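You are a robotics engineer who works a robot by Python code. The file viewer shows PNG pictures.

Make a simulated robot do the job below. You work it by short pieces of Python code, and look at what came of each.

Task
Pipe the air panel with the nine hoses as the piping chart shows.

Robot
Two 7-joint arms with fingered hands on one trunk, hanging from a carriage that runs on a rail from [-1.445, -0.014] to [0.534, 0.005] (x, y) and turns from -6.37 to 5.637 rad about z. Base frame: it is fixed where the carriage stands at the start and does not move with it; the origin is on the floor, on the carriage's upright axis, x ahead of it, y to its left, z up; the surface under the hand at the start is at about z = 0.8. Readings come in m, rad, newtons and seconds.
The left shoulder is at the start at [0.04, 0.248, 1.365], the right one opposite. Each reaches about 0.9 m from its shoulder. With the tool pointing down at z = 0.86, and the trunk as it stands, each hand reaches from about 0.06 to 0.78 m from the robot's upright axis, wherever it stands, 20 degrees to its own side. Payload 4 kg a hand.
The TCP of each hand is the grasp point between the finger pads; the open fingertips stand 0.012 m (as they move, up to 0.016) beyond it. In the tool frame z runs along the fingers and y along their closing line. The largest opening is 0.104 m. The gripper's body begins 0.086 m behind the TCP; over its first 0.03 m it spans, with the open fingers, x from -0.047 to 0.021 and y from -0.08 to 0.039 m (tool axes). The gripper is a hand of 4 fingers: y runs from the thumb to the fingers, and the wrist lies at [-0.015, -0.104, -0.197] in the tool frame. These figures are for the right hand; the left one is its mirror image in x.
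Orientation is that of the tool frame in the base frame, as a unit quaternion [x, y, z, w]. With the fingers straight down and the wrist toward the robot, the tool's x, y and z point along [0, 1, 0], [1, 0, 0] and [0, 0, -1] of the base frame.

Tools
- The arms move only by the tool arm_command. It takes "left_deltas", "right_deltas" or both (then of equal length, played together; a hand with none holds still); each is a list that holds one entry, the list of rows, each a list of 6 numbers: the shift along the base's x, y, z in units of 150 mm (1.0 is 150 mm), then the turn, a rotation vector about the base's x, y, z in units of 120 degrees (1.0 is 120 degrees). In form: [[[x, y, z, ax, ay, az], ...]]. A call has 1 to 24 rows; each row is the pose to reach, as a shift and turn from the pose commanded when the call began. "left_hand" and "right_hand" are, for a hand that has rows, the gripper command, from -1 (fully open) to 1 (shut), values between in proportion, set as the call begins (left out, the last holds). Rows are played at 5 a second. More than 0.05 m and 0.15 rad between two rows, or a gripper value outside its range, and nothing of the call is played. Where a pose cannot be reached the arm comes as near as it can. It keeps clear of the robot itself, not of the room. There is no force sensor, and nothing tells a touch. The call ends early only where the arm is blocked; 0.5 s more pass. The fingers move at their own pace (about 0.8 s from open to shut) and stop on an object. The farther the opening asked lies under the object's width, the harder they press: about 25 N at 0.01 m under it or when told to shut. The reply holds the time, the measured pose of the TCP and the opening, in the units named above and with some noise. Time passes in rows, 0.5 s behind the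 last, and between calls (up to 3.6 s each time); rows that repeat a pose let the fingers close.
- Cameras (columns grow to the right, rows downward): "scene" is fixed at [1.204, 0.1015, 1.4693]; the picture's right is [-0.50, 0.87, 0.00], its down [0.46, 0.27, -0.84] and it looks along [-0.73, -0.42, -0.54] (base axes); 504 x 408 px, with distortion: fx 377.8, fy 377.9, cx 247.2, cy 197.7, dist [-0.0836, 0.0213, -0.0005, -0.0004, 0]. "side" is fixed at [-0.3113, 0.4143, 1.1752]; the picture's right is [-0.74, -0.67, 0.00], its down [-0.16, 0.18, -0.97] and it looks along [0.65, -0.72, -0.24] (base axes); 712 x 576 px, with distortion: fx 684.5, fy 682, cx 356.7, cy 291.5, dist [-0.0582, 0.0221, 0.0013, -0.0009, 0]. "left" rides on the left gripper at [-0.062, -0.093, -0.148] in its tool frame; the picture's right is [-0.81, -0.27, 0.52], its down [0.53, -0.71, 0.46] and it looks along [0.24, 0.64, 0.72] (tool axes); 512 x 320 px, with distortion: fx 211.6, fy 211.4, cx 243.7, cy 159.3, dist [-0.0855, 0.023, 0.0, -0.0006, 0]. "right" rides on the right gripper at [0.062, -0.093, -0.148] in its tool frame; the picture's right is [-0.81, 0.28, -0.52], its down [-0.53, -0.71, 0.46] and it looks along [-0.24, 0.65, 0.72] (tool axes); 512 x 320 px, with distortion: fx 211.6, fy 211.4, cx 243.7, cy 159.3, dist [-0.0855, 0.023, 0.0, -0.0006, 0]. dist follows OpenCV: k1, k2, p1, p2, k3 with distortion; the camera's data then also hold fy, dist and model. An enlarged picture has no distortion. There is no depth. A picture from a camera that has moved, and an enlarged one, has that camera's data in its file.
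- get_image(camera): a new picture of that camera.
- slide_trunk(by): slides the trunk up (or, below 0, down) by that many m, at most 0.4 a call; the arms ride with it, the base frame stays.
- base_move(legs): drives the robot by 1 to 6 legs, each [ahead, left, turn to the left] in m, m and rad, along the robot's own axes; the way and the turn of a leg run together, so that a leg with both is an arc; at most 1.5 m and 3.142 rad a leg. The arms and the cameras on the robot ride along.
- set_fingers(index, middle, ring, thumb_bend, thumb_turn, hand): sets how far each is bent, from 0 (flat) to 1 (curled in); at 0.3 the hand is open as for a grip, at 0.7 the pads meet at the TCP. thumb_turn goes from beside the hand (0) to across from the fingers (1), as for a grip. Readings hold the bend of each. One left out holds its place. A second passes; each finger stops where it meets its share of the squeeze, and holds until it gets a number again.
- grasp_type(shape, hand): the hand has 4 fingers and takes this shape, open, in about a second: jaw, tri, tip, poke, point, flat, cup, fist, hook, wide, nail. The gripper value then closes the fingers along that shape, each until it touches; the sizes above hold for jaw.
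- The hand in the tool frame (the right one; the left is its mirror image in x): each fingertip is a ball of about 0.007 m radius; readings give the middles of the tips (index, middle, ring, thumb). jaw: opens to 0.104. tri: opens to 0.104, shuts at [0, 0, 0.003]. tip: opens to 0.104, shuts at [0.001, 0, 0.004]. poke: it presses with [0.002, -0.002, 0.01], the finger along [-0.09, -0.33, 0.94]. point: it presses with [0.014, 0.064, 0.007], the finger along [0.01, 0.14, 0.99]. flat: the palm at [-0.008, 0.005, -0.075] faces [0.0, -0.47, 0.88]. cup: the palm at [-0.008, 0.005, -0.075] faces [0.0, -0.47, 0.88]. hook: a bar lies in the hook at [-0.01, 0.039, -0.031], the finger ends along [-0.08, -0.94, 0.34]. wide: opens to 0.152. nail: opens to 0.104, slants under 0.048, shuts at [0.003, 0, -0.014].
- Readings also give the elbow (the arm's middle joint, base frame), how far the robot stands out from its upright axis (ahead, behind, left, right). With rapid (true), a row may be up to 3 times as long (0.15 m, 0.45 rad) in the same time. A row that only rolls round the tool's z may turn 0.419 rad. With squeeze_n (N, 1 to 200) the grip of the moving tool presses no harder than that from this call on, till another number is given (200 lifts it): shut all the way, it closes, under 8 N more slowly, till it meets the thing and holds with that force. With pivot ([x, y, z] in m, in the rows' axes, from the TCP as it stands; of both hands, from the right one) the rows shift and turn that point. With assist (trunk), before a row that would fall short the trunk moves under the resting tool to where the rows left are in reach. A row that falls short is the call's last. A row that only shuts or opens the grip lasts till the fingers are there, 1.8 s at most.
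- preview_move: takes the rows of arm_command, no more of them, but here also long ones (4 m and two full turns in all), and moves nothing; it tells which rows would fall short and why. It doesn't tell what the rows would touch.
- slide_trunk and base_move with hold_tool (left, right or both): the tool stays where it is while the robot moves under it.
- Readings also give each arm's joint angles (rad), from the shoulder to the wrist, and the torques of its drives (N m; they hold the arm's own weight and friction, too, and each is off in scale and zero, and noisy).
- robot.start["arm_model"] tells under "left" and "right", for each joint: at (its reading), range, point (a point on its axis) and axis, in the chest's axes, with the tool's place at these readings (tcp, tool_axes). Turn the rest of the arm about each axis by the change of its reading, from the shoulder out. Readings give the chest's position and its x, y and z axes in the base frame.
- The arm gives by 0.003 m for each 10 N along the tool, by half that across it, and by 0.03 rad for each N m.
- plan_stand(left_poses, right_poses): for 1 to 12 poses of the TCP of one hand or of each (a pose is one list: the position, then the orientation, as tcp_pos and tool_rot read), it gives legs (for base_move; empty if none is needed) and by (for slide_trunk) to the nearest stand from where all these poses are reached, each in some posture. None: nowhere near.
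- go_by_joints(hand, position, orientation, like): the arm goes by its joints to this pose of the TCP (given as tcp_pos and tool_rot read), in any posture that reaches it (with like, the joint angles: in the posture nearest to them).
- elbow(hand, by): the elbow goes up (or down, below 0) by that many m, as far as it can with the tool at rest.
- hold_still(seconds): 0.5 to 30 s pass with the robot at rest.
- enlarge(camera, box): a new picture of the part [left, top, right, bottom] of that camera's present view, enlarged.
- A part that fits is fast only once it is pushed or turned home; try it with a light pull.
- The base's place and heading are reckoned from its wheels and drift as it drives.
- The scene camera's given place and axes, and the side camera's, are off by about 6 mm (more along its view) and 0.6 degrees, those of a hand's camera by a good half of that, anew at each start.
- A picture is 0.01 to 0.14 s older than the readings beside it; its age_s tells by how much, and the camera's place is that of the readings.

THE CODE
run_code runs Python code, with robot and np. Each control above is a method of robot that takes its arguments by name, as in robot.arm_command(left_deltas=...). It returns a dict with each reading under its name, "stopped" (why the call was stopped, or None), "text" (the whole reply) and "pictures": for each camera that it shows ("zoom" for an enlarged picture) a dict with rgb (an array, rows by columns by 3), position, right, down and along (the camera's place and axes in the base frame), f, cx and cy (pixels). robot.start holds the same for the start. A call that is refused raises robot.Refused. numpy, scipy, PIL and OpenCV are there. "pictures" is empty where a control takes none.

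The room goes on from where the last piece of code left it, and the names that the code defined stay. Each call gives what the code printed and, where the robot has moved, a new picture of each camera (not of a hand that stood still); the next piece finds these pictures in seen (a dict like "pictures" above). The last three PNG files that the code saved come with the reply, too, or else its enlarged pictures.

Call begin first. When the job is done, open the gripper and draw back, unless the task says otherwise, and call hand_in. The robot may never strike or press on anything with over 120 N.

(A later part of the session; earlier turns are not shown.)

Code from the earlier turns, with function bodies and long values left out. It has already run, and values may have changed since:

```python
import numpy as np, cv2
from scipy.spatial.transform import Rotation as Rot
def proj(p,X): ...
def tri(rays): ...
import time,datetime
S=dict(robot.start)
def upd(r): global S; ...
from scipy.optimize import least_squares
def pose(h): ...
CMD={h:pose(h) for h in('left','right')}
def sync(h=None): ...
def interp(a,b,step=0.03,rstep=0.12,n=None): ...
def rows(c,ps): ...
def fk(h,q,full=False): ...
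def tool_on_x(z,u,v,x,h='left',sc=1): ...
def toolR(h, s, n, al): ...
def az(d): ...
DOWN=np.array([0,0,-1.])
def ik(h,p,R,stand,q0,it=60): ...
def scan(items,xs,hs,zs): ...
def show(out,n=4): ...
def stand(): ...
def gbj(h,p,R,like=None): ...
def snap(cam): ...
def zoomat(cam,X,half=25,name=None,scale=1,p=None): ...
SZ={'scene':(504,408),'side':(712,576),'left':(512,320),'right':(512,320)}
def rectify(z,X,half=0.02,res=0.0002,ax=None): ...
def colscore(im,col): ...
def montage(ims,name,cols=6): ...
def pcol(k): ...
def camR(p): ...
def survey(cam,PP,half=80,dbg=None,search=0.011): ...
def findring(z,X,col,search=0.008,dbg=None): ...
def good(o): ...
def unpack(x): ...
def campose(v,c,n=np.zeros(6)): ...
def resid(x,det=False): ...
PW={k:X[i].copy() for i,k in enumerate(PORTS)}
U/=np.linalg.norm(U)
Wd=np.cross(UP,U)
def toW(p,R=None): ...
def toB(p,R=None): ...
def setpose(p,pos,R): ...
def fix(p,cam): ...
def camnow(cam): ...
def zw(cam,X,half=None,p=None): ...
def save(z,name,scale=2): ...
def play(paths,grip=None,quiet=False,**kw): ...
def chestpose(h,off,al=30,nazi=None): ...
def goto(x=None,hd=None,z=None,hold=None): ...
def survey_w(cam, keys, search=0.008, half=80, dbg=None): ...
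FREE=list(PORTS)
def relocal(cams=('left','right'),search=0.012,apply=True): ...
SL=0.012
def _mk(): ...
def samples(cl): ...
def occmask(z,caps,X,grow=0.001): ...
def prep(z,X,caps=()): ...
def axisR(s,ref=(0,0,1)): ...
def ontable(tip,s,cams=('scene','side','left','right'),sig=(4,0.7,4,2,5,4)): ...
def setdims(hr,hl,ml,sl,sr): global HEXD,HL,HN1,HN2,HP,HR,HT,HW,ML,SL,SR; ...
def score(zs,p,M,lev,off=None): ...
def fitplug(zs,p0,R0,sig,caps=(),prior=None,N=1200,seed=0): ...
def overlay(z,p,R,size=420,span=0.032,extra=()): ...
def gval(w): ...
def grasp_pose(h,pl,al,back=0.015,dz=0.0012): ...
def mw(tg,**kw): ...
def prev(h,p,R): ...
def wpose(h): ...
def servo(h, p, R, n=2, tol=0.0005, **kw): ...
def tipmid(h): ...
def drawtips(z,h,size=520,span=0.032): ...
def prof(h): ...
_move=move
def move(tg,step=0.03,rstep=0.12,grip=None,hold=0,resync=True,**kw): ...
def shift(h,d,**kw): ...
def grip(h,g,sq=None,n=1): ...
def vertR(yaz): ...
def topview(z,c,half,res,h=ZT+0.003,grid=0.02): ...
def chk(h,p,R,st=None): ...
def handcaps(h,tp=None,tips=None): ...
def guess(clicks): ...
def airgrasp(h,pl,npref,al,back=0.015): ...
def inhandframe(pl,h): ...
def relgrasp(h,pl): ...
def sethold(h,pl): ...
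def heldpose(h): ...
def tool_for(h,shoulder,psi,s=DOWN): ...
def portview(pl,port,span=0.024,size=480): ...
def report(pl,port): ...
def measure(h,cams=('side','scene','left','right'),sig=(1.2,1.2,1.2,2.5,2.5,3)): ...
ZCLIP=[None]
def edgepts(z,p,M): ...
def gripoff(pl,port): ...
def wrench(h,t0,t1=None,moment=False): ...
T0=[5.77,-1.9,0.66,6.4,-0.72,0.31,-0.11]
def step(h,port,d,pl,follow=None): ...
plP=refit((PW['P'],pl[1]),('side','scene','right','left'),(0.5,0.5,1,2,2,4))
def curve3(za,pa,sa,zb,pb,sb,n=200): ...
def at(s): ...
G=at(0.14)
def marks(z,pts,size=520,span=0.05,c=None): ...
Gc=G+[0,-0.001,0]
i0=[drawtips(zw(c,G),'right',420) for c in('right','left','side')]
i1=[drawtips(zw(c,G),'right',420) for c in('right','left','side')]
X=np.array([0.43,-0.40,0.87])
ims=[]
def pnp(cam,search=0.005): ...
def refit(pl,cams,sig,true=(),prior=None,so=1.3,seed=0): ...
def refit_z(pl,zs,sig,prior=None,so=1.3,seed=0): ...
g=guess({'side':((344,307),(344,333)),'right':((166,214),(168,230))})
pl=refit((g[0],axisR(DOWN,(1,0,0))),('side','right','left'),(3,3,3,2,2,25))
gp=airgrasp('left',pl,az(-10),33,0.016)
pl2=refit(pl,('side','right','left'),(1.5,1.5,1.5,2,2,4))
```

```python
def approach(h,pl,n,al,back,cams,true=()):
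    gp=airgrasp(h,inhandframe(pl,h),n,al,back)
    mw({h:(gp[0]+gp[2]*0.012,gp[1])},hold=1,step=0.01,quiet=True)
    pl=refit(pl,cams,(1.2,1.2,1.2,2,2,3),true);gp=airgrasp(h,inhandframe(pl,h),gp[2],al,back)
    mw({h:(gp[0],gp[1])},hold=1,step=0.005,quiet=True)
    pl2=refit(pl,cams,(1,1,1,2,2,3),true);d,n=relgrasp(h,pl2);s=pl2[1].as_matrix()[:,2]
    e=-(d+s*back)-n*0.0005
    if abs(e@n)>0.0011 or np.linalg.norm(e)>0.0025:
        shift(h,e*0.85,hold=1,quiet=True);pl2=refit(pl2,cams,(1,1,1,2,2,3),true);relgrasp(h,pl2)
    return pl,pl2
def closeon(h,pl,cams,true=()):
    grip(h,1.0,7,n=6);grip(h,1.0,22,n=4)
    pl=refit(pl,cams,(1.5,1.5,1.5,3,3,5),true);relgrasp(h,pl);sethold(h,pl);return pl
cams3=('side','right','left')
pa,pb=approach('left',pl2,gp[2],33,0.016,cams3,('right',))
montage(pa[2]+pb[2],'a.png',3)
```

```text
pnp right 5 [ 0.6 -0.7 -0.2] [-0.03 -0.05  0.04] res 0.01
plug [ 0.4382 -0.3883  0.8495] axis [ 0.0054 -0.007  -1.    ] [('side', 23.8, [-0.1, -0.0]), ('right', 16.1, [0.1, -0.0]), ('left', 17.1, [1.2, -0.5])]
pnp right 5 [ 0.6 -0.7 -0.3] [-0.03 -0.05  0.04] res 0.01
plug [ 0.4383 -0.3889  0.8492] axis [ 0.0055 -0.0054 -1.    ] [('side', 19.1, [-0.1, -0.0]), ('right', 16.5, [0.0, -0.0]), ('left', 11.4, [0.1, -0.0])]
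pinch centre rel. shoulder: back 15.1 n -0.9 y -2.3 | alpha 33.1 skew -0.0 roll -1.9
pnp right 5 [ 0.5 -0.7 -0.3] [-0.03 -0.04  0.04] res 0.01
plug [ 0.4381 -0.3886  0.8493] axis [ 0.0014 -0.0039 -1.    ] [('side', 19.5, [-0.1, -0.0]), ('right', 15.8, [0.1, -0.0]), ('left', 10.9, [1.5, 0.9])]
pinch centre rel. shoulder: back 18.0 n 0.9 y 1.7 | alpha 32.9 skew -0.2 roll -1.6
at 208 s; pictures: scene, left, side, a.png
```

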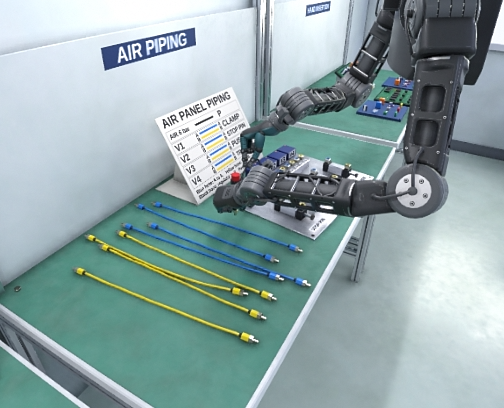

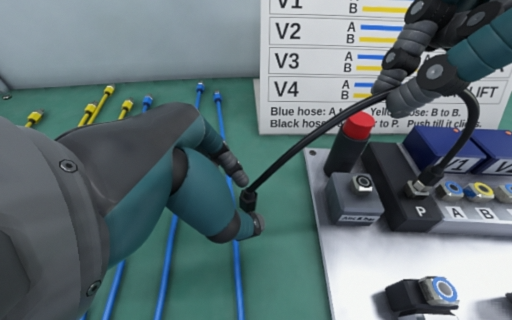

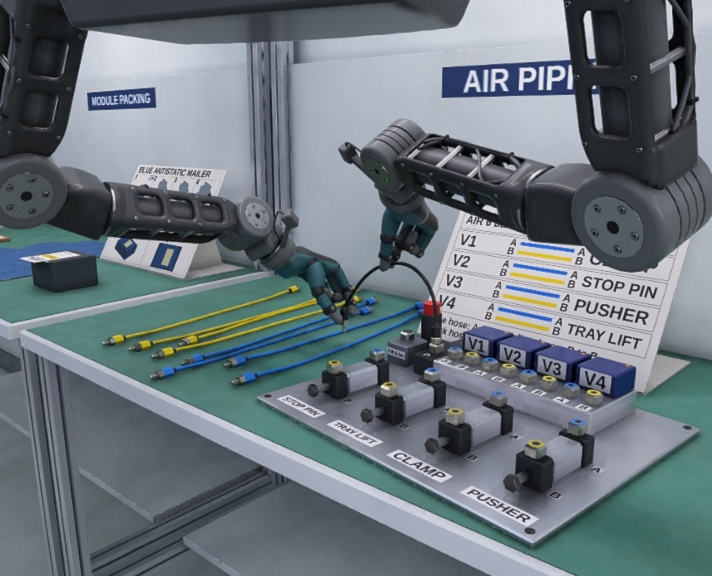

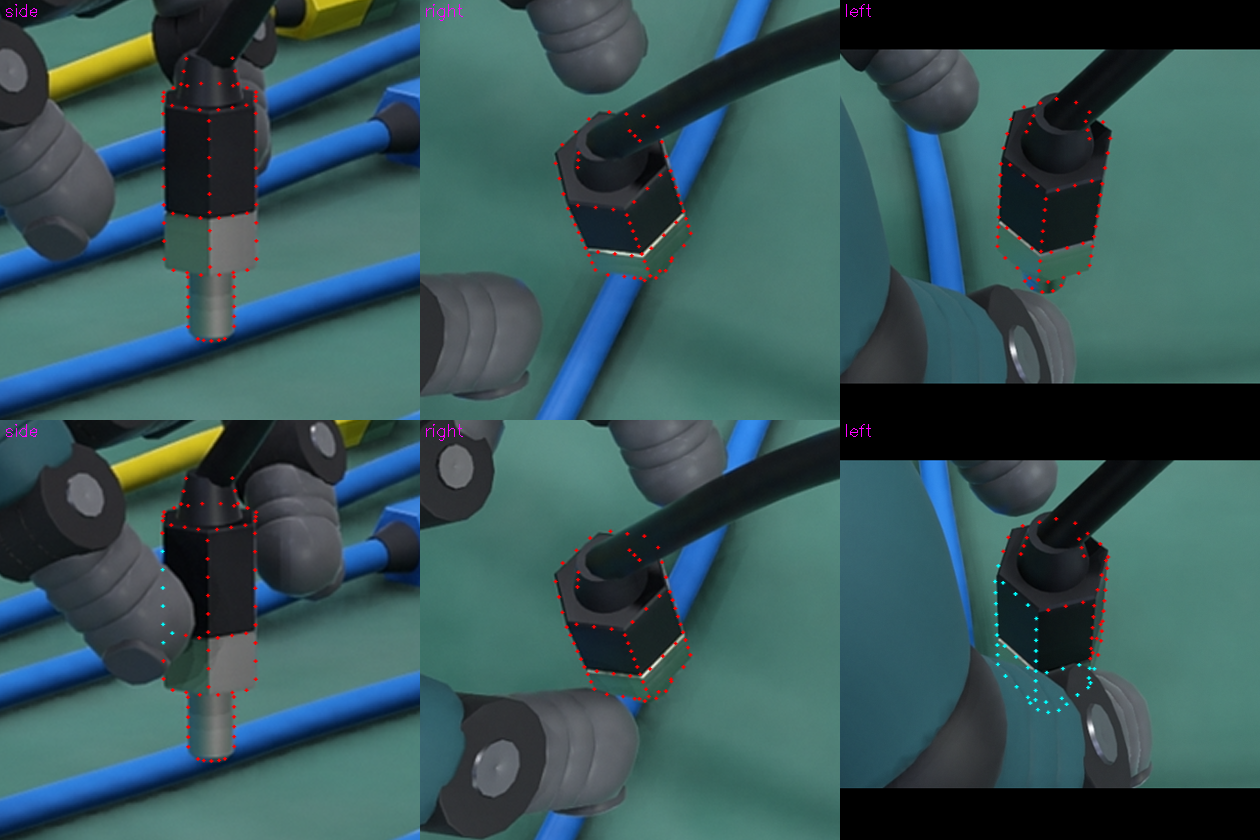

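```python
pl=closeon('left',pb,cams3,('right',))
montage(pl[2],'a.png',3)
```

```text
left open 0.0086 [[-0.0011, 0.01, 0.0035], [0.0003, -0.0142, 0.0025]] dev [-0.2  0.2 -0.1]
left open 0.007 [[-0.0008, 0.0097, 0.0038], [0.0002, -0.013, 0.0036]] dev [ 0.   0.  -0.1]
pnp right 5 [ 0.6 -0.7 -0.2] [-0.03 -0.05  0.04] res 0.01
plug [ 0.4377 -0.3893  0.85  ] axis [-0.022  -0.0204 -0.9996] [('side', 16.8, [-0.0, 0.0]), ('right', 7.9, [0.0, -0.0]), ('left', 4.0, [1.1, 0.2])]
pinch centre rel. shoulder: back 16.7 n -0.4 y -0.8 | alpha 31.4 skew 0.5 roll -6.6
at 211 s; pictures: scene, left, side, a.png
```

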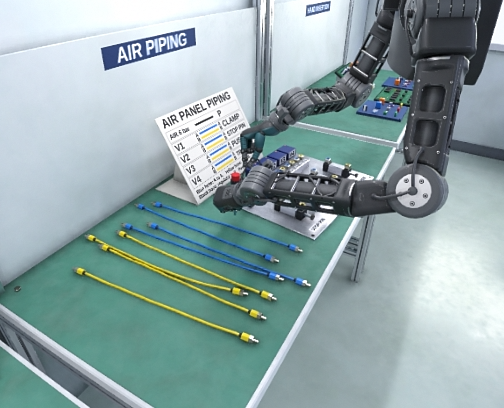

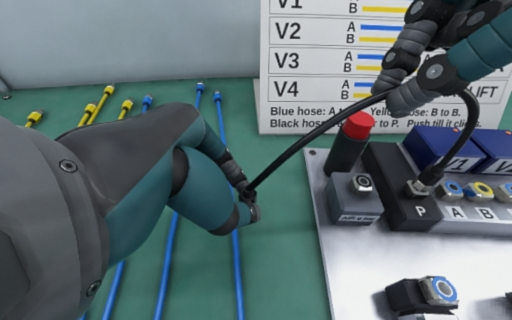

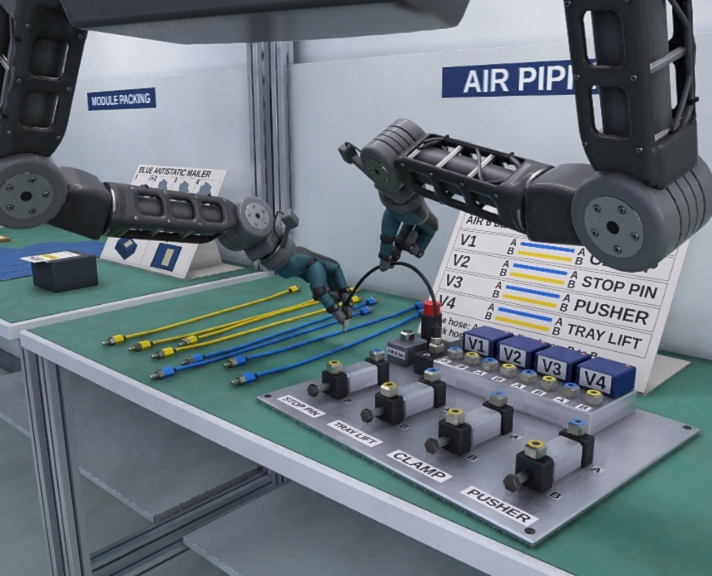

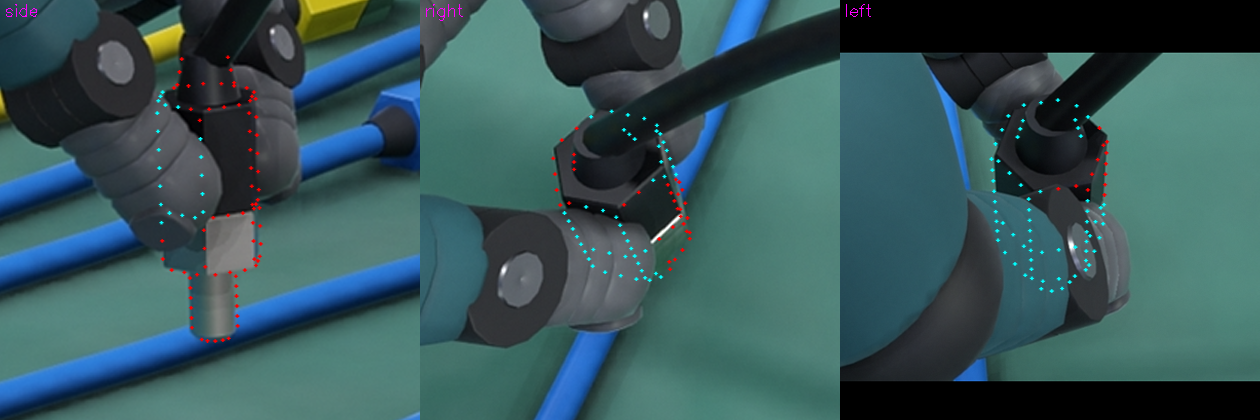

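```python
grip('right',gval(0.03),200,n=4)
shift('right',[-0.03,0,0.06],step=0.015)
mw({'right':(np.array([0.17,-0.42,1.02]),toolR('right',DOWN,az(200),42))})
mw({'right':(np.array([0.10,-0.50,0.94]),toolR('right',DOWN,az(215),45))})
port='AIR';PSI=5
t=tool_for('left',PW[port]+[0,0,0.012+0.03],PSI)
shift('left',[0,0,t[0][2]-pose('left')[0][2]],step=0.015)
mw({'left':t},step=0.015,rstep=0.07,hold=1)
mw({'left':tool_for('left',PW[port]+[0,0,0.012+0.010],PSI)},step=0.01,hold=1)
def measure(h,cams=('side','scene','left','right'),sig=(1.2,1.2,1.2,2.5,2.5,3),true=()):
    pl=refit(heldpose(h),cams,sig,true);sethold(h,pl);return pl
pl=measure('left',true=('right',));report(pl,port)
montage(portview(pl,port),'a.png',4)
```

```text
right open 0.0303 [[0.0005, 0.0222, 0.0039], [0.0, -0.0229, 0.0032]] dev [-0.1  0.   0. ]
right at [ 0.3187 -0.3968  1.0264] err mm [-2.   0.8 -0.2] deg [ 0.02 -0.   -0.11] open 0.0303
right at [ 0.1697 -0.4227  1.0196] err mm [-1.  -2.4  0. ] deg [ 0.21  0.16 -0.05] open 0.0303
right at [ 0.1016 -0.4985  0.9371] err mm [ 0.9  1.8 -2.5] deg [-0.3  -0.1   0.13] open 0.0303
left at [ 0.4407 -0.3893  0.9174] err mm [ 1.4  1.  -1.2] deg [ 0.12 -0.1  -0.03] open 0.0072
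left at [ 0.3192 -0.41    0.9182] err mm [-2.3 -0.6 -0. ] deg [-0.16  0.55  0.09] open 0.0072
left at [ 0.3231 -0.4086  0.9004] err mm [1.6 0.8 2.2] deg [-0.31 -0.29  0.26] open 0.0065
pnp right 8 [ 0.1 -0.6 -0.5] [ 0.04 -0.01  0.01] res 0.03
plug [ 0.3208 -0.4089  0.8805] axis [-0.0212  0.0594 -0.998 ] [('side', 17.1, [-0.1, 0.0]), ('scene', 15.7, [-0.0, -0.1]), ('left', 1.4, [1.0, 0.5]), ('right', 17.9, [0.1, 0.0])]
== tip-port mm x 0.60 y 0.30 z 11.49 | tilt x -1.2 y 3.4 deg | shoulder gap 23.47
at 223 s; pictures: scene, right, left, side, a.png
```

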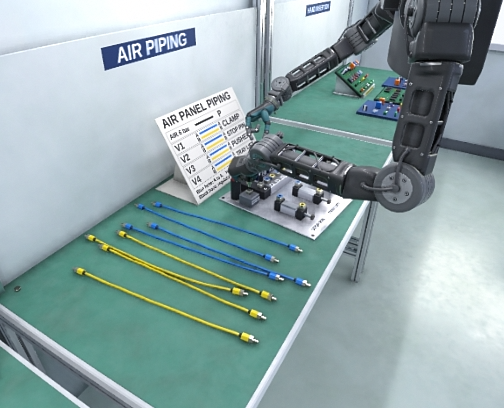

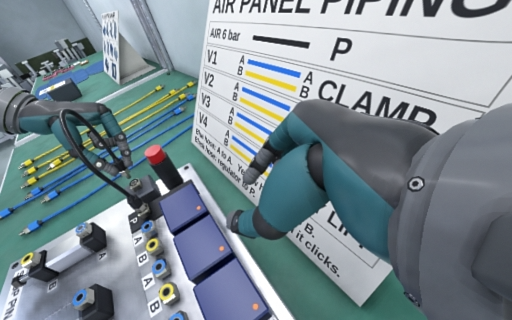

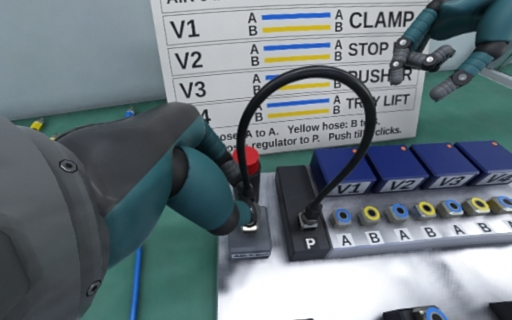

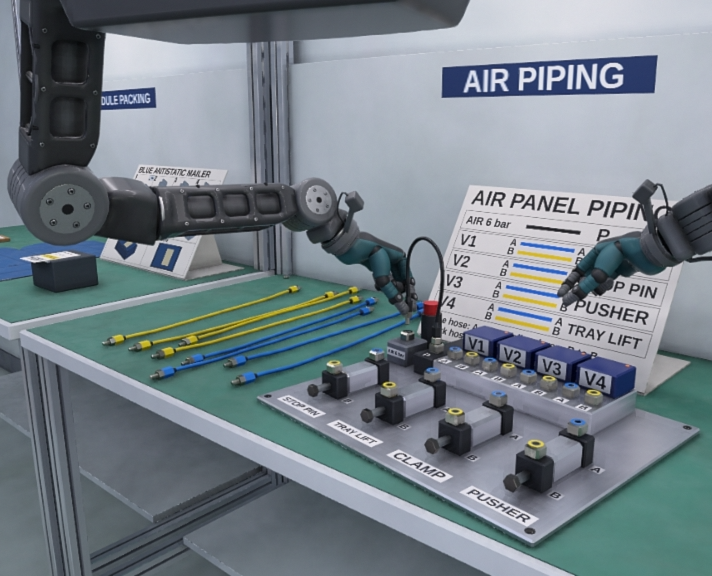

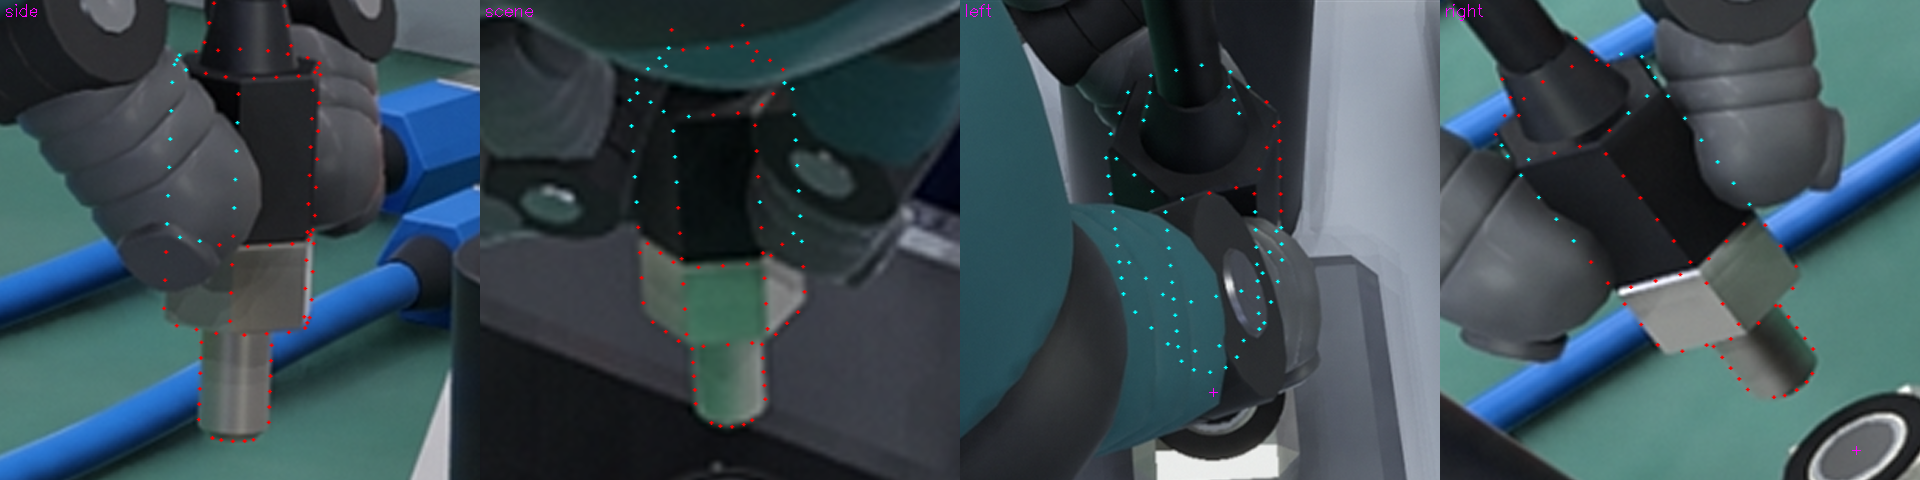

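```python
VERB=[False]
def refit_q(*a,**k):
    import io,contextlib
    b=io.StringIO()
    with contextlib.redirect_stdout(b): r=refit(*a,**k)
    return r,b.getvalue().strip().split('\n')[-1]
def meas(h,port,cams,true=(),sig=(1.2,1.2,1.8,2.5,2.5,3)):
    pl,txt=refit_q(heldpose(h),cams,sig,true);sethold(h,pl)
    s=pl[1].as_matrix()[:,2];d=(pl[0]+s*SL-PW[port])*1e3
    print('   tip %5.2f %5.2f %6.2f tilt %4.1f %4.1f'%(*d,np.degrees(s[0]),np.degrees(s[1])),txt[txt.find('[(')-1:] if '[(' in txt else txt)
    return pl,d,np.degrees(np.hypot(s[0],s[1]))
def nudge(h,d,follow=None,R=None,step=0.002):
    d=np.array(d,float)*1e-3;sync();tg={h:(CMD[h][0]+d,CMD[h][1] if R is None else R*CMD[h][1])}
    if follow: tg[follow]=(CMD[follow][0]+[0,0,d[2]],CMD[follow][1])
    z0=pose(h)[0];ok=_move(tg,step=step,rstep=0.03,hold=1,quiet=True);return ok,(pose(h)[0]-z0)*1e3
def align(h,port,psi,cams,true=(),follow=None,hts=(6,3.5,2.0,1.5,1.2,1.2,1.2)):
    global T0
    ZCLIP[0]=PW[port][2];TT=[]
    for i,ht in enumerate(hts):
        p,R=tool_for(h,PW[port]+[0,0,0.012+ht*1e-3],psi);pc,Rc=wpose(h)
        if i<2: ok,m=nudge(h,(p-pc)*1e3,follow,R*Rc.inv(),step=0.003)
        else: ok,m=nudge(h,[-d[0]*0.85,-d[1]*0.85,ht-d[2]],follow)
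        if not ok: return None
        TT.append(S[h+'_joint torques']);pl,d,tilt=meas(h,port,cams,true)
        if i>=1 and np.hypot(d[0],d[1])<0.55 and tilt<3 and d[2]<3.6: break
    T0=np.mean(TT[:2],0);return pl
def push(h,port,pl,cams,true=(),follow=None,fmax=28):
    s=pl[1].as_matrix()[:,2];d=(pl[0]+s*SL-PW[port])*1e3;ims=[]
    for i in range(16):
        if d[2]>-2.5: lat=-0.8*d[:2];dz=-max(2.5,min(4.0,d[2]+2.0))
        else: lat=-0.8*gripoff(pl,port)[:2];dz=-3.0
        lat=np.clip(lat,-1.5,1.5)
        ok,m=nudge(h,[*lat,dz],follow if d[2]>-6 else None);F=wrench(h,T0)[0]
        print('cmd',np.round([*lat,dz],1),'moved',np.round(m,1),'F',np.round(F,1),end='')
        pl,d,tilt=meas(h,port,cams,true)
        if not ok: return pl,'stopped'
        if d[2]<-11.5: return pl,'home'
        if d[2]>-1.5 and F[2]>7: return pl,'not entering'
        if tilt>9: return pl,'tilted'
        if F[2]>fmax: return pl,'force'
    return pl,'steps'
def pulltest(h,port,pl,cams,true=(),fpull=4.0):
    g=gripoff(pl,port);ok,m=nudge(h,[-0.7*g[0],-0.7*g[1],-2]);F=wrench(h,T0)[0];print('seat F',np.round(F,1),end='');pl,d,tilt=meas(h,port,cams,true)
    for i in range(7):
        dz=np.clip((F[2]+fpull+1)*0.5,2,7);ok,m=nudge(h,[0,0,dz]);F=wrench(h,T0)[0];print('up',round(dz,1),'moved',np.round(m,1),'F',np.round(F,1))
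        if F[2]<-fpull: break
        if i>=2:
            pl,d,tilt=meas(h,port,cams,true)
            if d[2]>-9.5: return pl,False
    pl,d,tilt=meas(h,port,cams,true);held=d[2]<-11.0
    ok,m=nudge(h,[0,0,F[2]*0.45]);print('unloaded F',np.round(wrench(h,T0)[0],1),'HELD' if held else 'CAME OUT');return pl,held
C3=('side','scene','right')
pl=align('left',port,PSI,C3,('right',))
montage(portview(pl,port),'a.png',4)
```

```text
tip  0.65  0.31   6.14 tilt  0.6  0.1  [('side', 21.7, [-0.0, 0.0]), ('scene', 15.4, [-0.0, -0.1]), ('right', 15.6, [-0.0, 0.0])]
   tip -0.37  0.07   3.72 tilt -0.5  0.1  [('side', 21.3, [-0.0, -0.0]), ('scene', 13.5, [-0.0, -0.0]), ('right', 18.6, [0.0, 0.0])]
   tip -0.26  0.06   2.46 tilt -1.0  0.1  [('side', 22.3, [-0.1, 0.0]), ('scene', 13.7, [-0.0, -0.1]), ('right', 18.6, [0.0, 0.0])]
at 225 s; pictures: scene, left, side, a.png
```

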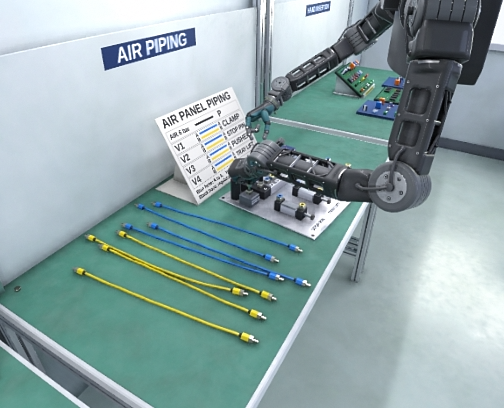

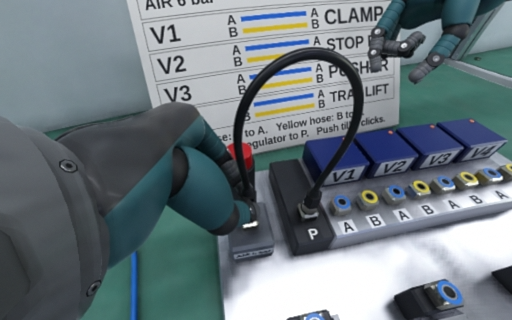

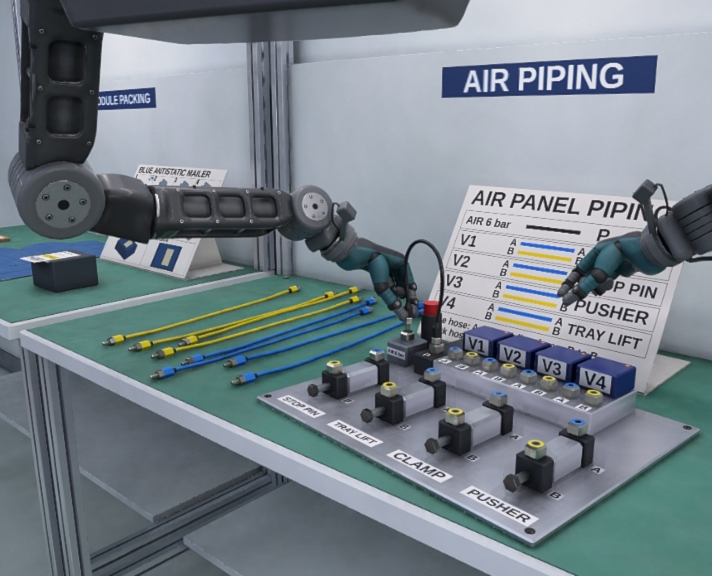

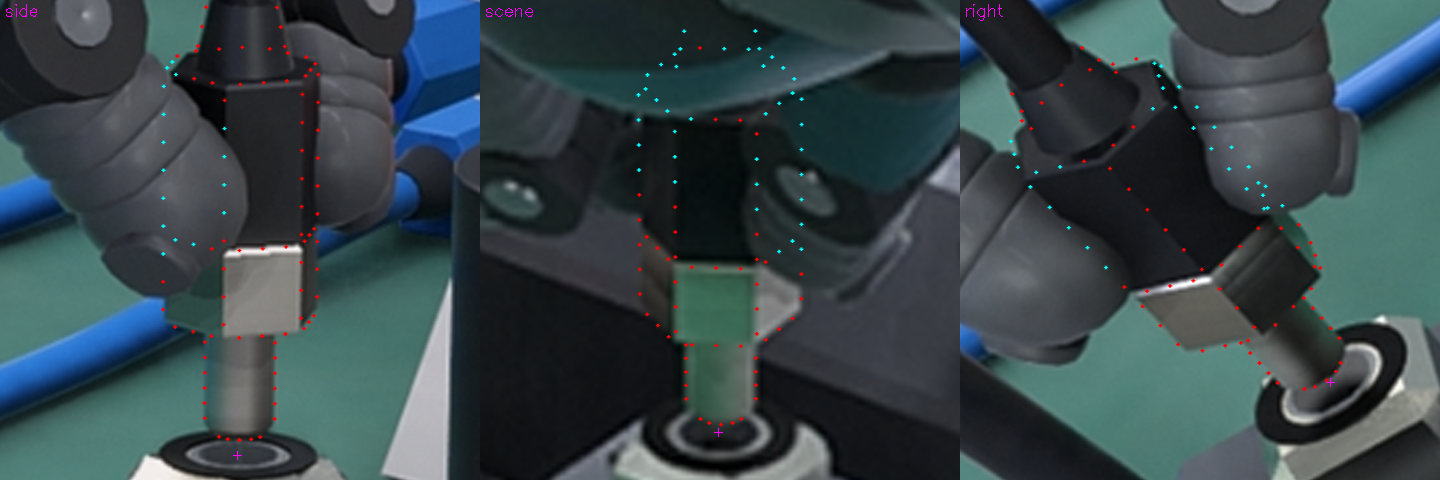

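```python
FREE.remove('AIR')
pl,st=push('left',port,pl,C3,('right',));print(st)
if st=='home': pl,held=pulltest('left',port,pl,C3,('right',))
montage(portview(pl,port),'a.png',4)
```

```text
cmd [ 0.2 -0.  -4. ] moved [ 1.   0.3 -3.4] F [-0.   0.4  1. ]   tip -0.01 -0.03  -1.54 tilt -1.2 -0.6  [('side', 20.6, [-0.0, 0.0]), ('scene', 12.5, [-0.0, -0.0]), ('right', 17.4, [0.0, 0.1])]
cmd [ 0.   0.  -2.5] moved [-0.5  0.9 -2.1] F [-0.4 -0.3  3. ]   tip  0.02  0.08  -2.71 tilt -0.7 -0.9  [('side', 20.4, [-0.1, 0.1]), ('scene', 12.0, [-0.0, -0.1]), ('right', 17.4, [0.1, 0.1])]
cmd [-0.3 -0.4 -3. ] moved [-0.3 -1.3 -2. ] F [1.5 2.  5.5]   tip  0.11 -0.13  -5.22 tilt  0.5  0.1  [('side', 18.4, [-0.0, 0.1]), ('scene', 12.3, [0.0, -0.1]), ('right', 16.9, [0.0, 0.0])]
cmd [ 0.1  0.1 -3. ] moved [-0.2 -0.6 -2.8] F [-0.1  1.4  6.6]   tip -0.19  0.08  -6.03 tilt -0.2  1.8  [('side', 19.3, [-0.1, 0.1]), ('scene', 12.0, [-0.0, -0.1]), ('right', 15.8, [0.0, -0.0])]
cmd [ 0.1  0.6 -3. ] moved [ 0.2  0.3 -0.8] F [ 0.2  0.5 10.2]   tip  0.27  0.04  -7.10 tilt  0.9  2.2  [('side', 15.6, [-0.0, -0.0]), ('scene', 10.8, [0.0, -0.0]), ('right', 16.8, [0.0, -0.0])]
cmd [ 0.1  0.8 -3. ] moved [ 0.2 -0.3 -0.7] F [ 0.8  1.3 13.8]   tip  0.37 -0.04  -7.74 tilt  1.2  2.1  [('side', 13.8, [-0.1, 0.1]), ('scene', 10.7, [0.0, -0.1]), ('right', 15.8, [0.0, -0.0])]
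cmd [ 0.2  0.8 -3. ] moved [ 0.9  0.1 -4.6] F [ 0.5  1.1 12.8]   tip  0.18 -0.21 -12.42 tilt  0.6  0.9  [('side', 15.3, [-0.1, 0.0]), ('scene', 9.5, [0.1, -0.1]), ('right', 16.5, [0.1, -0.1])]
home
seat F [-0.1  1.1 15.4]   tip  0.02 -0.32 -12.61 tilt  0.3  0.2  [('side', 15.2, [-0.1, -0.0]), ('scene', 9.3, [0.1, -0.0]), ('right', 15.8, [0.1, -0.0])]
up 7.0 moved [-0.9  0.1  1.9] F [-1.  -4.9  2.4]
up 3.7 moved [-0.4  3.5  0.2] F [-1.8 -6.1 -3. ]
up 2.0 moved [-0.1  0.2  0.3] F [-2.1 -6.5 -5.7]
   tip -0.30 -0.05 -11.26 tilt -1.2 -3.8  [('side', 16.0, [-0.1, 0.1]), ('scene', 10.0, [-0.1, -0.1]), ('right', 14.4, [0.1, 0.0])]
unloaded F [-0.1 -2.4  0.3] HELD
at 234 s; pictures: scene, left, side, a.png
```

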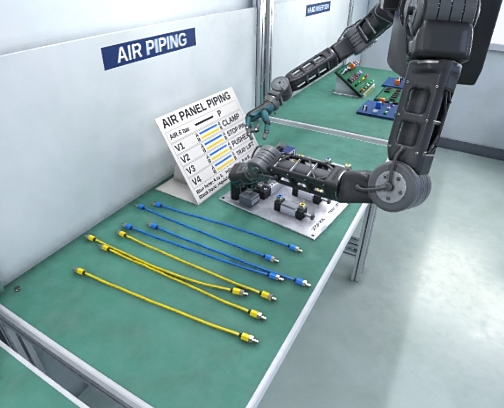

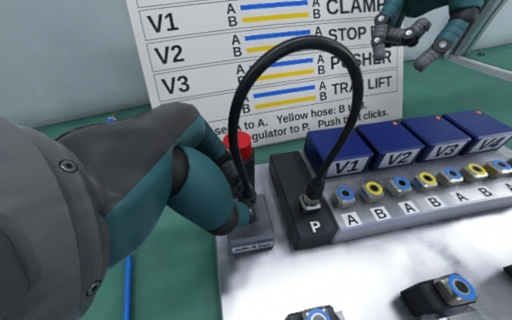

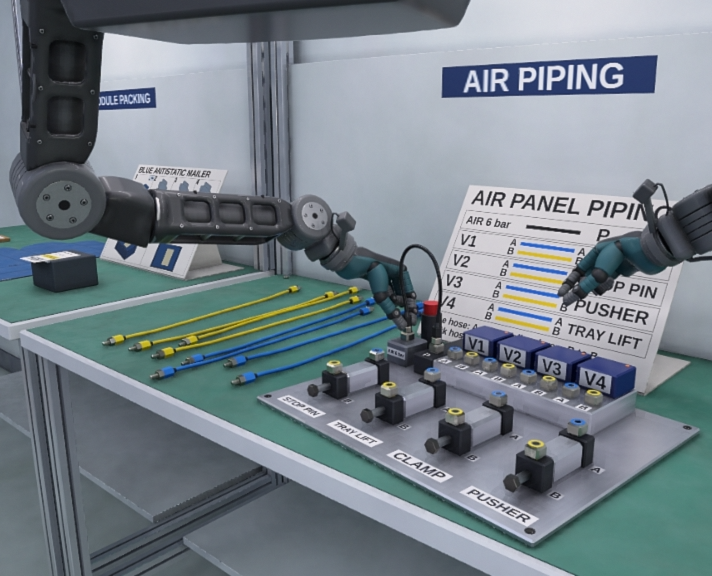

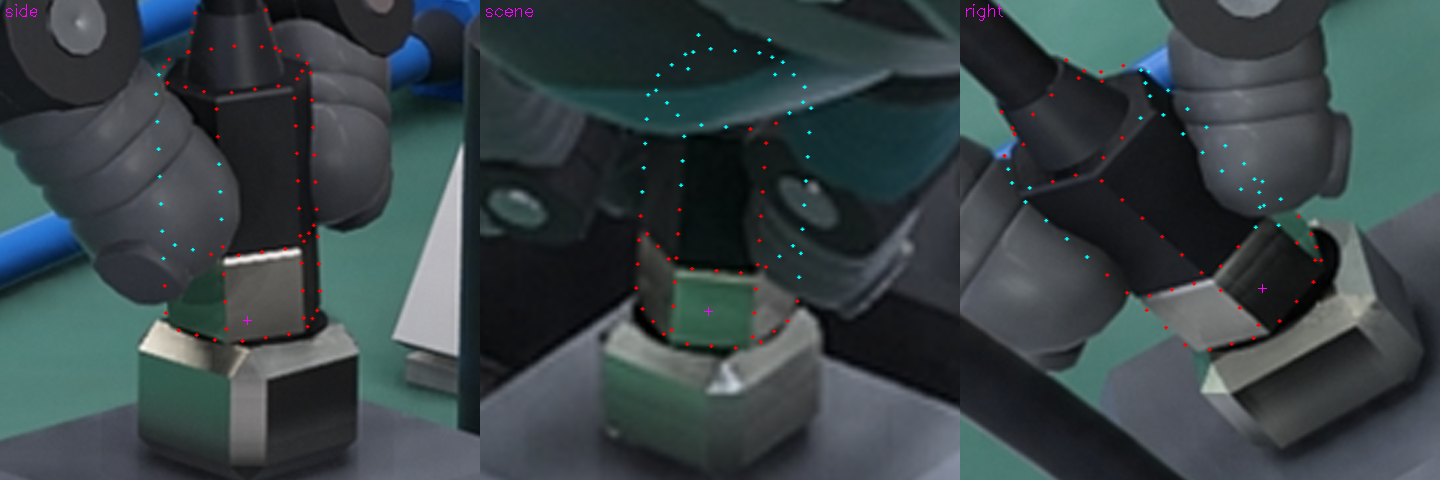

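```python
def release(h,psi,w=0.024,out=0.05,up=0.04):
    grip(h,gval(w),200,n=4)
    shift(h,az(psi)*0.012+[0,0,0.006],step=0.006,quiet=True)
    shift(h,az(psi)*out+[0,0,up],step=0.02,quiet=True)
def seated(port,R,cams=('side','scene'),true=()):
    ZCLIP[0]=PW[port][2];pl,txt=refit_q((PW[port]-[0,0,0.0003],R),cams,(0.4,0.4,1.5,2,2,8),true);ZCLIP[0]=None
    print(port,'gap %.2f'%((pl[0]-PW[port])[2]*1e3),txt);SEAT[port]=pl[1];return pl
SEAT={}
ok,m=nudge('left',[0,-1.5,-3.5]);print(wrench('left',T0)[0]);pl,d,tilt=meas('left',port,C3,('right',))
ok,m=nudge('left',[0,0,1.5])
release('left',PSI)
a=seated('AIR',pl[1],C3,('right',));b=seated('P',plP[1],C3,('right',))
montage(portview(a,'AIR')+portview(b,'P'),'a.png',3)
```

```text
[-0.6754  0.3492  6.6016]
   tip  0.63 -0.20 -12.10 tilt  0.1 -2.8  [('side', 18.3, [-0.0, 0.0]), ('scene', 9.2, [-0.0, -0.0]), ('right', 15.8, [-0.0, 0.0])]
left open 0.0269 [[0.0008, 0.0201, 0.0035], [-0.0001, -0.0217, 0.0028]] dev [ 0.6  1.9 -1.5]
AIR gap -0.34 plug [ 0.3201 -0.4082  0.8567] axis [-0.0149 -0.0424 -0.999 ] [('side', 25.4, [-0.0, -0.1]), ('scene', 16.0, [-0.0, -0.0]), ('right', 27.8, [0.0, 0.1])]
P gap 0.47 plug [ 0.2584 -0.401   0.8536] axis [ 0.0323 -0.0187 -0.9993] [('side', 26.0, [-0.0, 0.0]), ('scene', 18.9, [-0.0, -0.1]), ('right', 23.0, [-0.0, 0.0])]
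at 240 s; pictures: scene, left, side, a.png
```

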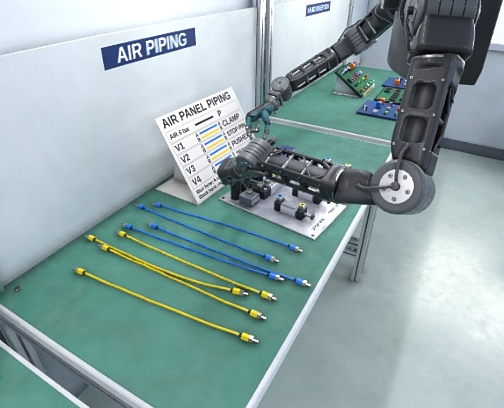

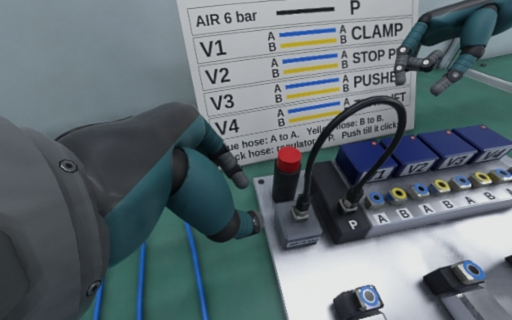

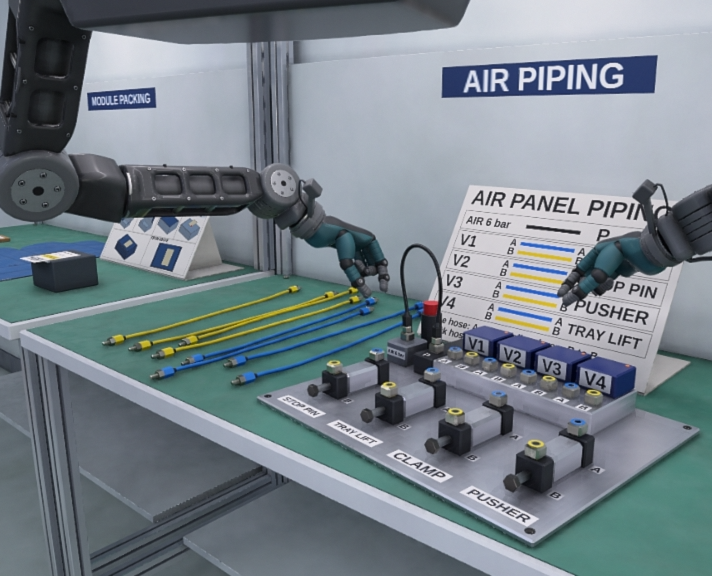

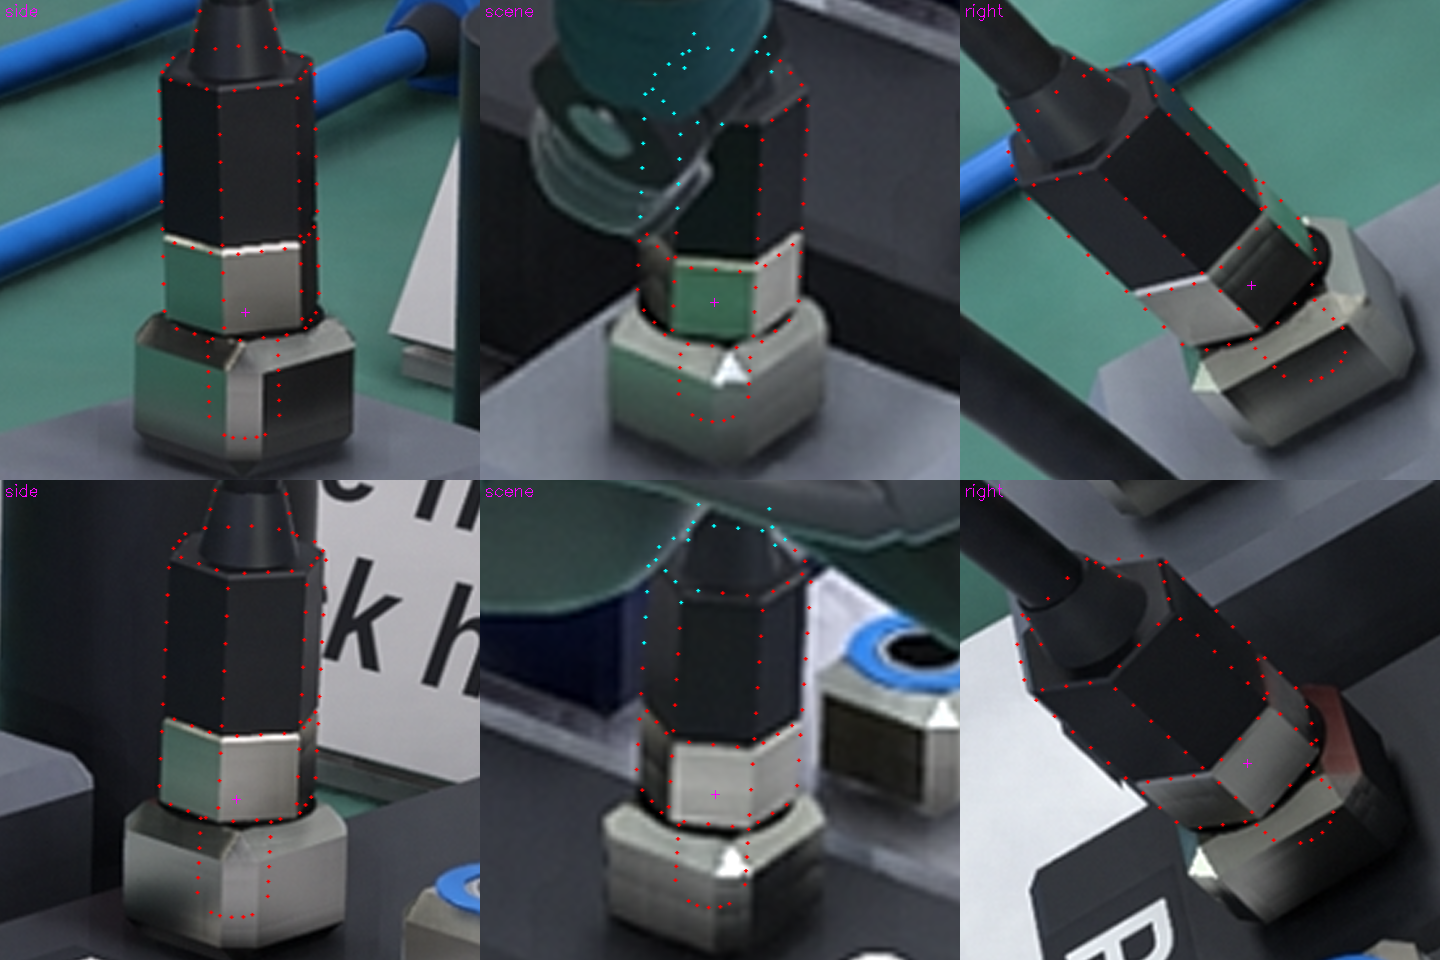

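```python
def holdR(roll,yaz=180):
    # left holder: hose along tool x, fingers leaning toward y_tool by roll
    R=vertR(yaz);return R*Rot.from_euler('x',-roll,degrees=True)
print(holdR(40).as_matrix())
t0=time.time()
for roll in(0,35):
    print('handover',roll);show(scan([('left',np.array([0.58,-0.27,1.24]),holdR(roll)),('right',np.array([0.58,-0.37,0.93]),toolR('right',DOWN,az(200),30)),('left',np.array([0.6,-0.31,0.80]),holdR(0))],[0.3,0.42,0.53],[-110,-90,-70],[1.45,1.53]),2)
    for v,c in(('1A','CA'),('4B','TB')):
        print(v,roll);show(scan([('left',PW[v]+Wd*0.07+U*0.03+[0,0,0.31],holdR(roll)),('right',PW[v]+[0,0,0.02],toolR('right',DOWN,az(212),30)),('right',PW[c]+[0,0,0.02],toolR('right',DOWN,az(160),30))],[-0.15,0,0.15,0.3],[-110,-90,-70],[1.42,1.5,1.57]),2)
print(time.time()-t0)
```

```text
[[-0.     -0.766  -0.6428]
 [-1.      0.      0.    ]
 [ 0.      0.6428 -0.766 ]]
handover 0
0.35 0.3 -70 1.53 [([0.8, 1.1, -1.0, 2.2, 1.8, -1.3, -1.0], [0.85, 0.02, 1.42]), ([0.3, 0.0, -1.0, 1.2, -0.2, -0.6, 1.4], [0.13, -0.21, 1.22]), ([0.5, 0.2, -0.9, 0.5, 1.5, -1.1, -2.2], [0.65, -0.09, 1.26])]
0.31 0.3 -70 1.45 [([1.0, 1.1, -0.9, 2.2, 1.9, -1.4, -0.9], [0.86, 0.01, 1.37]), ([0.3, 0.1, -1.0, 1.5, -0.1, -0.8, 1.3], [0.1, -0.22, 1.14]), ([0.4, 0.5, -1.0, 1.1, 1.5, -1.1, -1.8], [0.73, -0.03, 1.19])]
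1A 0
0.56 0 -70 1.5 [([0.8, 0.9, -1.1, 1.9, 1.7, -1.3, -1.1], [0.53, -0.03, 1.36]), ([0.2, 0.2, -0.9, 1.2, 0.3, -0.4, 0.7], [-0.21, -0.22, 1.19]), ([-0.4, 0.2, -0.8, 1.6, -1.1, -0.9, 2.2], [-0.28, -0.03, 1.19])]
0.51 0.3 -90 1.57 [([0.6, 0.5, -1.2, 2.0, 1.0, -1.1, -0.4], [0.69, -0.21, 1.33]), ([0.2, 0.3, -0.7, 1.0, 1.5, -0.6, -0.8], [-0.03, -0.12, 1.26]), ([-0.5, 0.3, -0.2, 1.5, -0.0, -0.1, 1.0], [-0.05, 0.1, 1.29])]
4B 0
0.64 0.3 -110 1.5 [([0.9, 0.2, -1.3, 1.9, 0.8, -1.2, 0.2], [0.48, -0.37, 1.29]), ([0.4, 0.4, -0.6, 0.9, 1.5, -1.0, -1.0], [-0.09, -0.05, 1.23]), ([-0.5, 0.4, -0.7, 1.7, -0.4, -0.4, 1.2], [0.01, 0.2, 1.21])]
0.49 0.3 -110 1.42 [([1.1, 0.3, -1.3, 1.9, 1.0, -1.2, 0.4], [0.47, -0.41, 1.29]), ([0.4, 0.6, -0.7, 1.2, 1.5, -1.1, -0.7], [-0.14, -0.01, 1.16]), ([-0.4, 0.6, -0.8, 2.0, -0.4, -0.6, 1.4], [-0.05, 0.2, 1.15])]
handover 35
0.49 0.3 -70 1.45 [([0.3, 0.9, -0.3, 2.0, 2.2, -1.5, -1.2], [0.81, 0.06, 1.25]), ([0.3, 0.1, -1.0, 1.5, -0.1, -0.8, 1.3], [0.1, -0.22, 1.14]), ([0.4, 0.5, -1.0, 1.1, 1.5, -1.1, -1.8], [0.73, -0.03, 1.19])]
0.45 0.42 -70 1.53 [([0.2, 0.8, -0.6, 2.1, 1.9, -1.3, -1.3], [0.89, 0.05, 1.3]), ([-0.0, 0.3, -0.8, 1.5, -0.1, -0.5, 1.1], [0.15, -0.15, 1.21]), ([0.4, 0.2, -1.1, 0.7, 1.5, -0.9, -1.9], [0.75, -0.07, 1.24])]
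1A 35
0.61 0.3 -90 1.57 [([0.2, 0.6, -0.9, 1.9, 1.7, -0.7, -1.3], [0.72, -0.11, 1.3]), ([0.2, 0.3, -0.7, 1.0, 1.5, -0.6, -0.8], [-0.03, -0.12, 1.26]), ([-0.5, 0.3, -0.2, 1.5, -0.0, -0.1, 1.0], [-0.05, 0.1, 1.29])]
0.53 0 -70 1.5 [([0.4, 0.7, -0.5, 1.6, 2.0, -1.5, -1.5], [0.48, 0.01, 1.27]), ([0.2, 0.2, -0.9, 1.2, 0.3, -0.4, 0.7], [-0.21, -0.22, 1.19]), ([-0.4, 0.2, -0.8, 1.6, -1.1, -0.9, 2.2], [-0.28, -0.03, 1.19])]
4B 35
0.64 0.15 -70 1.5 [([0.5, 0.2, -1.2, 1.8, 1.5, -0.8, -1.0], [0.5, -0.09, 1.22]), ([0.1, 1.1, -1.3, 1.6, 0.8, 0.2, 0.7], [-0.32, -0.25, 1.33]), ([-0.5, 0.2, -0.9, 1.6, -1.2, -0.9, 2.3], [-0.17, -0.01, 1.21])]
0.56 0.15 -70 1.42 [([0.6, 0.2, -1.2, 2.0, 1.4, -0.9, -0.7], [0.51, -0.12, 1.17]), ([-0.1, 1.3, -1.0, 1.9, 1.1, 0.0, 0.4], [-0.35, -0.23, 1.31]), ([-0.5, 0.4, -0.9, 1.9, -1.1, -1.1, 2.2], [-0.2, -0.02, 1.14])]
13.280766248703003
at 240 s; pictures: none, as the robot has not moved
```

```python
mw({'right':(np.array([0.03,-0.40,1.05]),toolR('right',DOWN,az(200),30)),'left':(np.array([0.50,-0.36,1.0]),toolR('left',DOWN,az(0),20))},grip={'left':gval(0.03)})
goto(0.28,-85,1.48)
mw({'left':(np.array([0.47,-0.30,0.95]),vertR(180))})
print(S['left_joint angles'],S['left_elbow'])
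upd(robot.grasp_type(shape='nail',hand='left'));grip('left',gval(0.018),n=6)
c=np.array([0.47,-0.29,0.8])
montage([topview(zw('right',c,half=60),c,0.13,0.0004,h=0.8025),topview(zw('side',c,half=110),c,0.13,0.0004,h=0.8025),topview(zw('left',c,half=200),c,0.13,0.0004,h=0.8025)],'a.png',3)
```

```text
right at [ 0.0336 -0.4013  1.0476] err mm [ 2.9 -1.  -2. ] deg [ 0.11 -0.    0.06] open 0.0303
left at [ 0.4999 -0.36    0.9991] err mm [-0.8  0.3 -0.5] deg [-0.29  0.04 -0.3 ] open 0.0304
stand [  0.2821 -84.9114   1.4823] [0.2839, 0.0025, -1.481]
left at [ 0.47   -0.3003  0.9517] err mm [-0.7  0.   2.1] deg [-0.24  0.24 -0.17] open 0.0304
[0.068, 0.833, -0.728, 1.873, 1.265, -1.016, -1.178] [0.7621, -0.0329, 1.249]
left open 0.0183 [[-0.0035, 0.0156, -0.0139], [-0.0028, -0.017, -0.0152]] dev [0. 0. 0.]
at 252 s; pictures: scene, right, left, side, a.png
```

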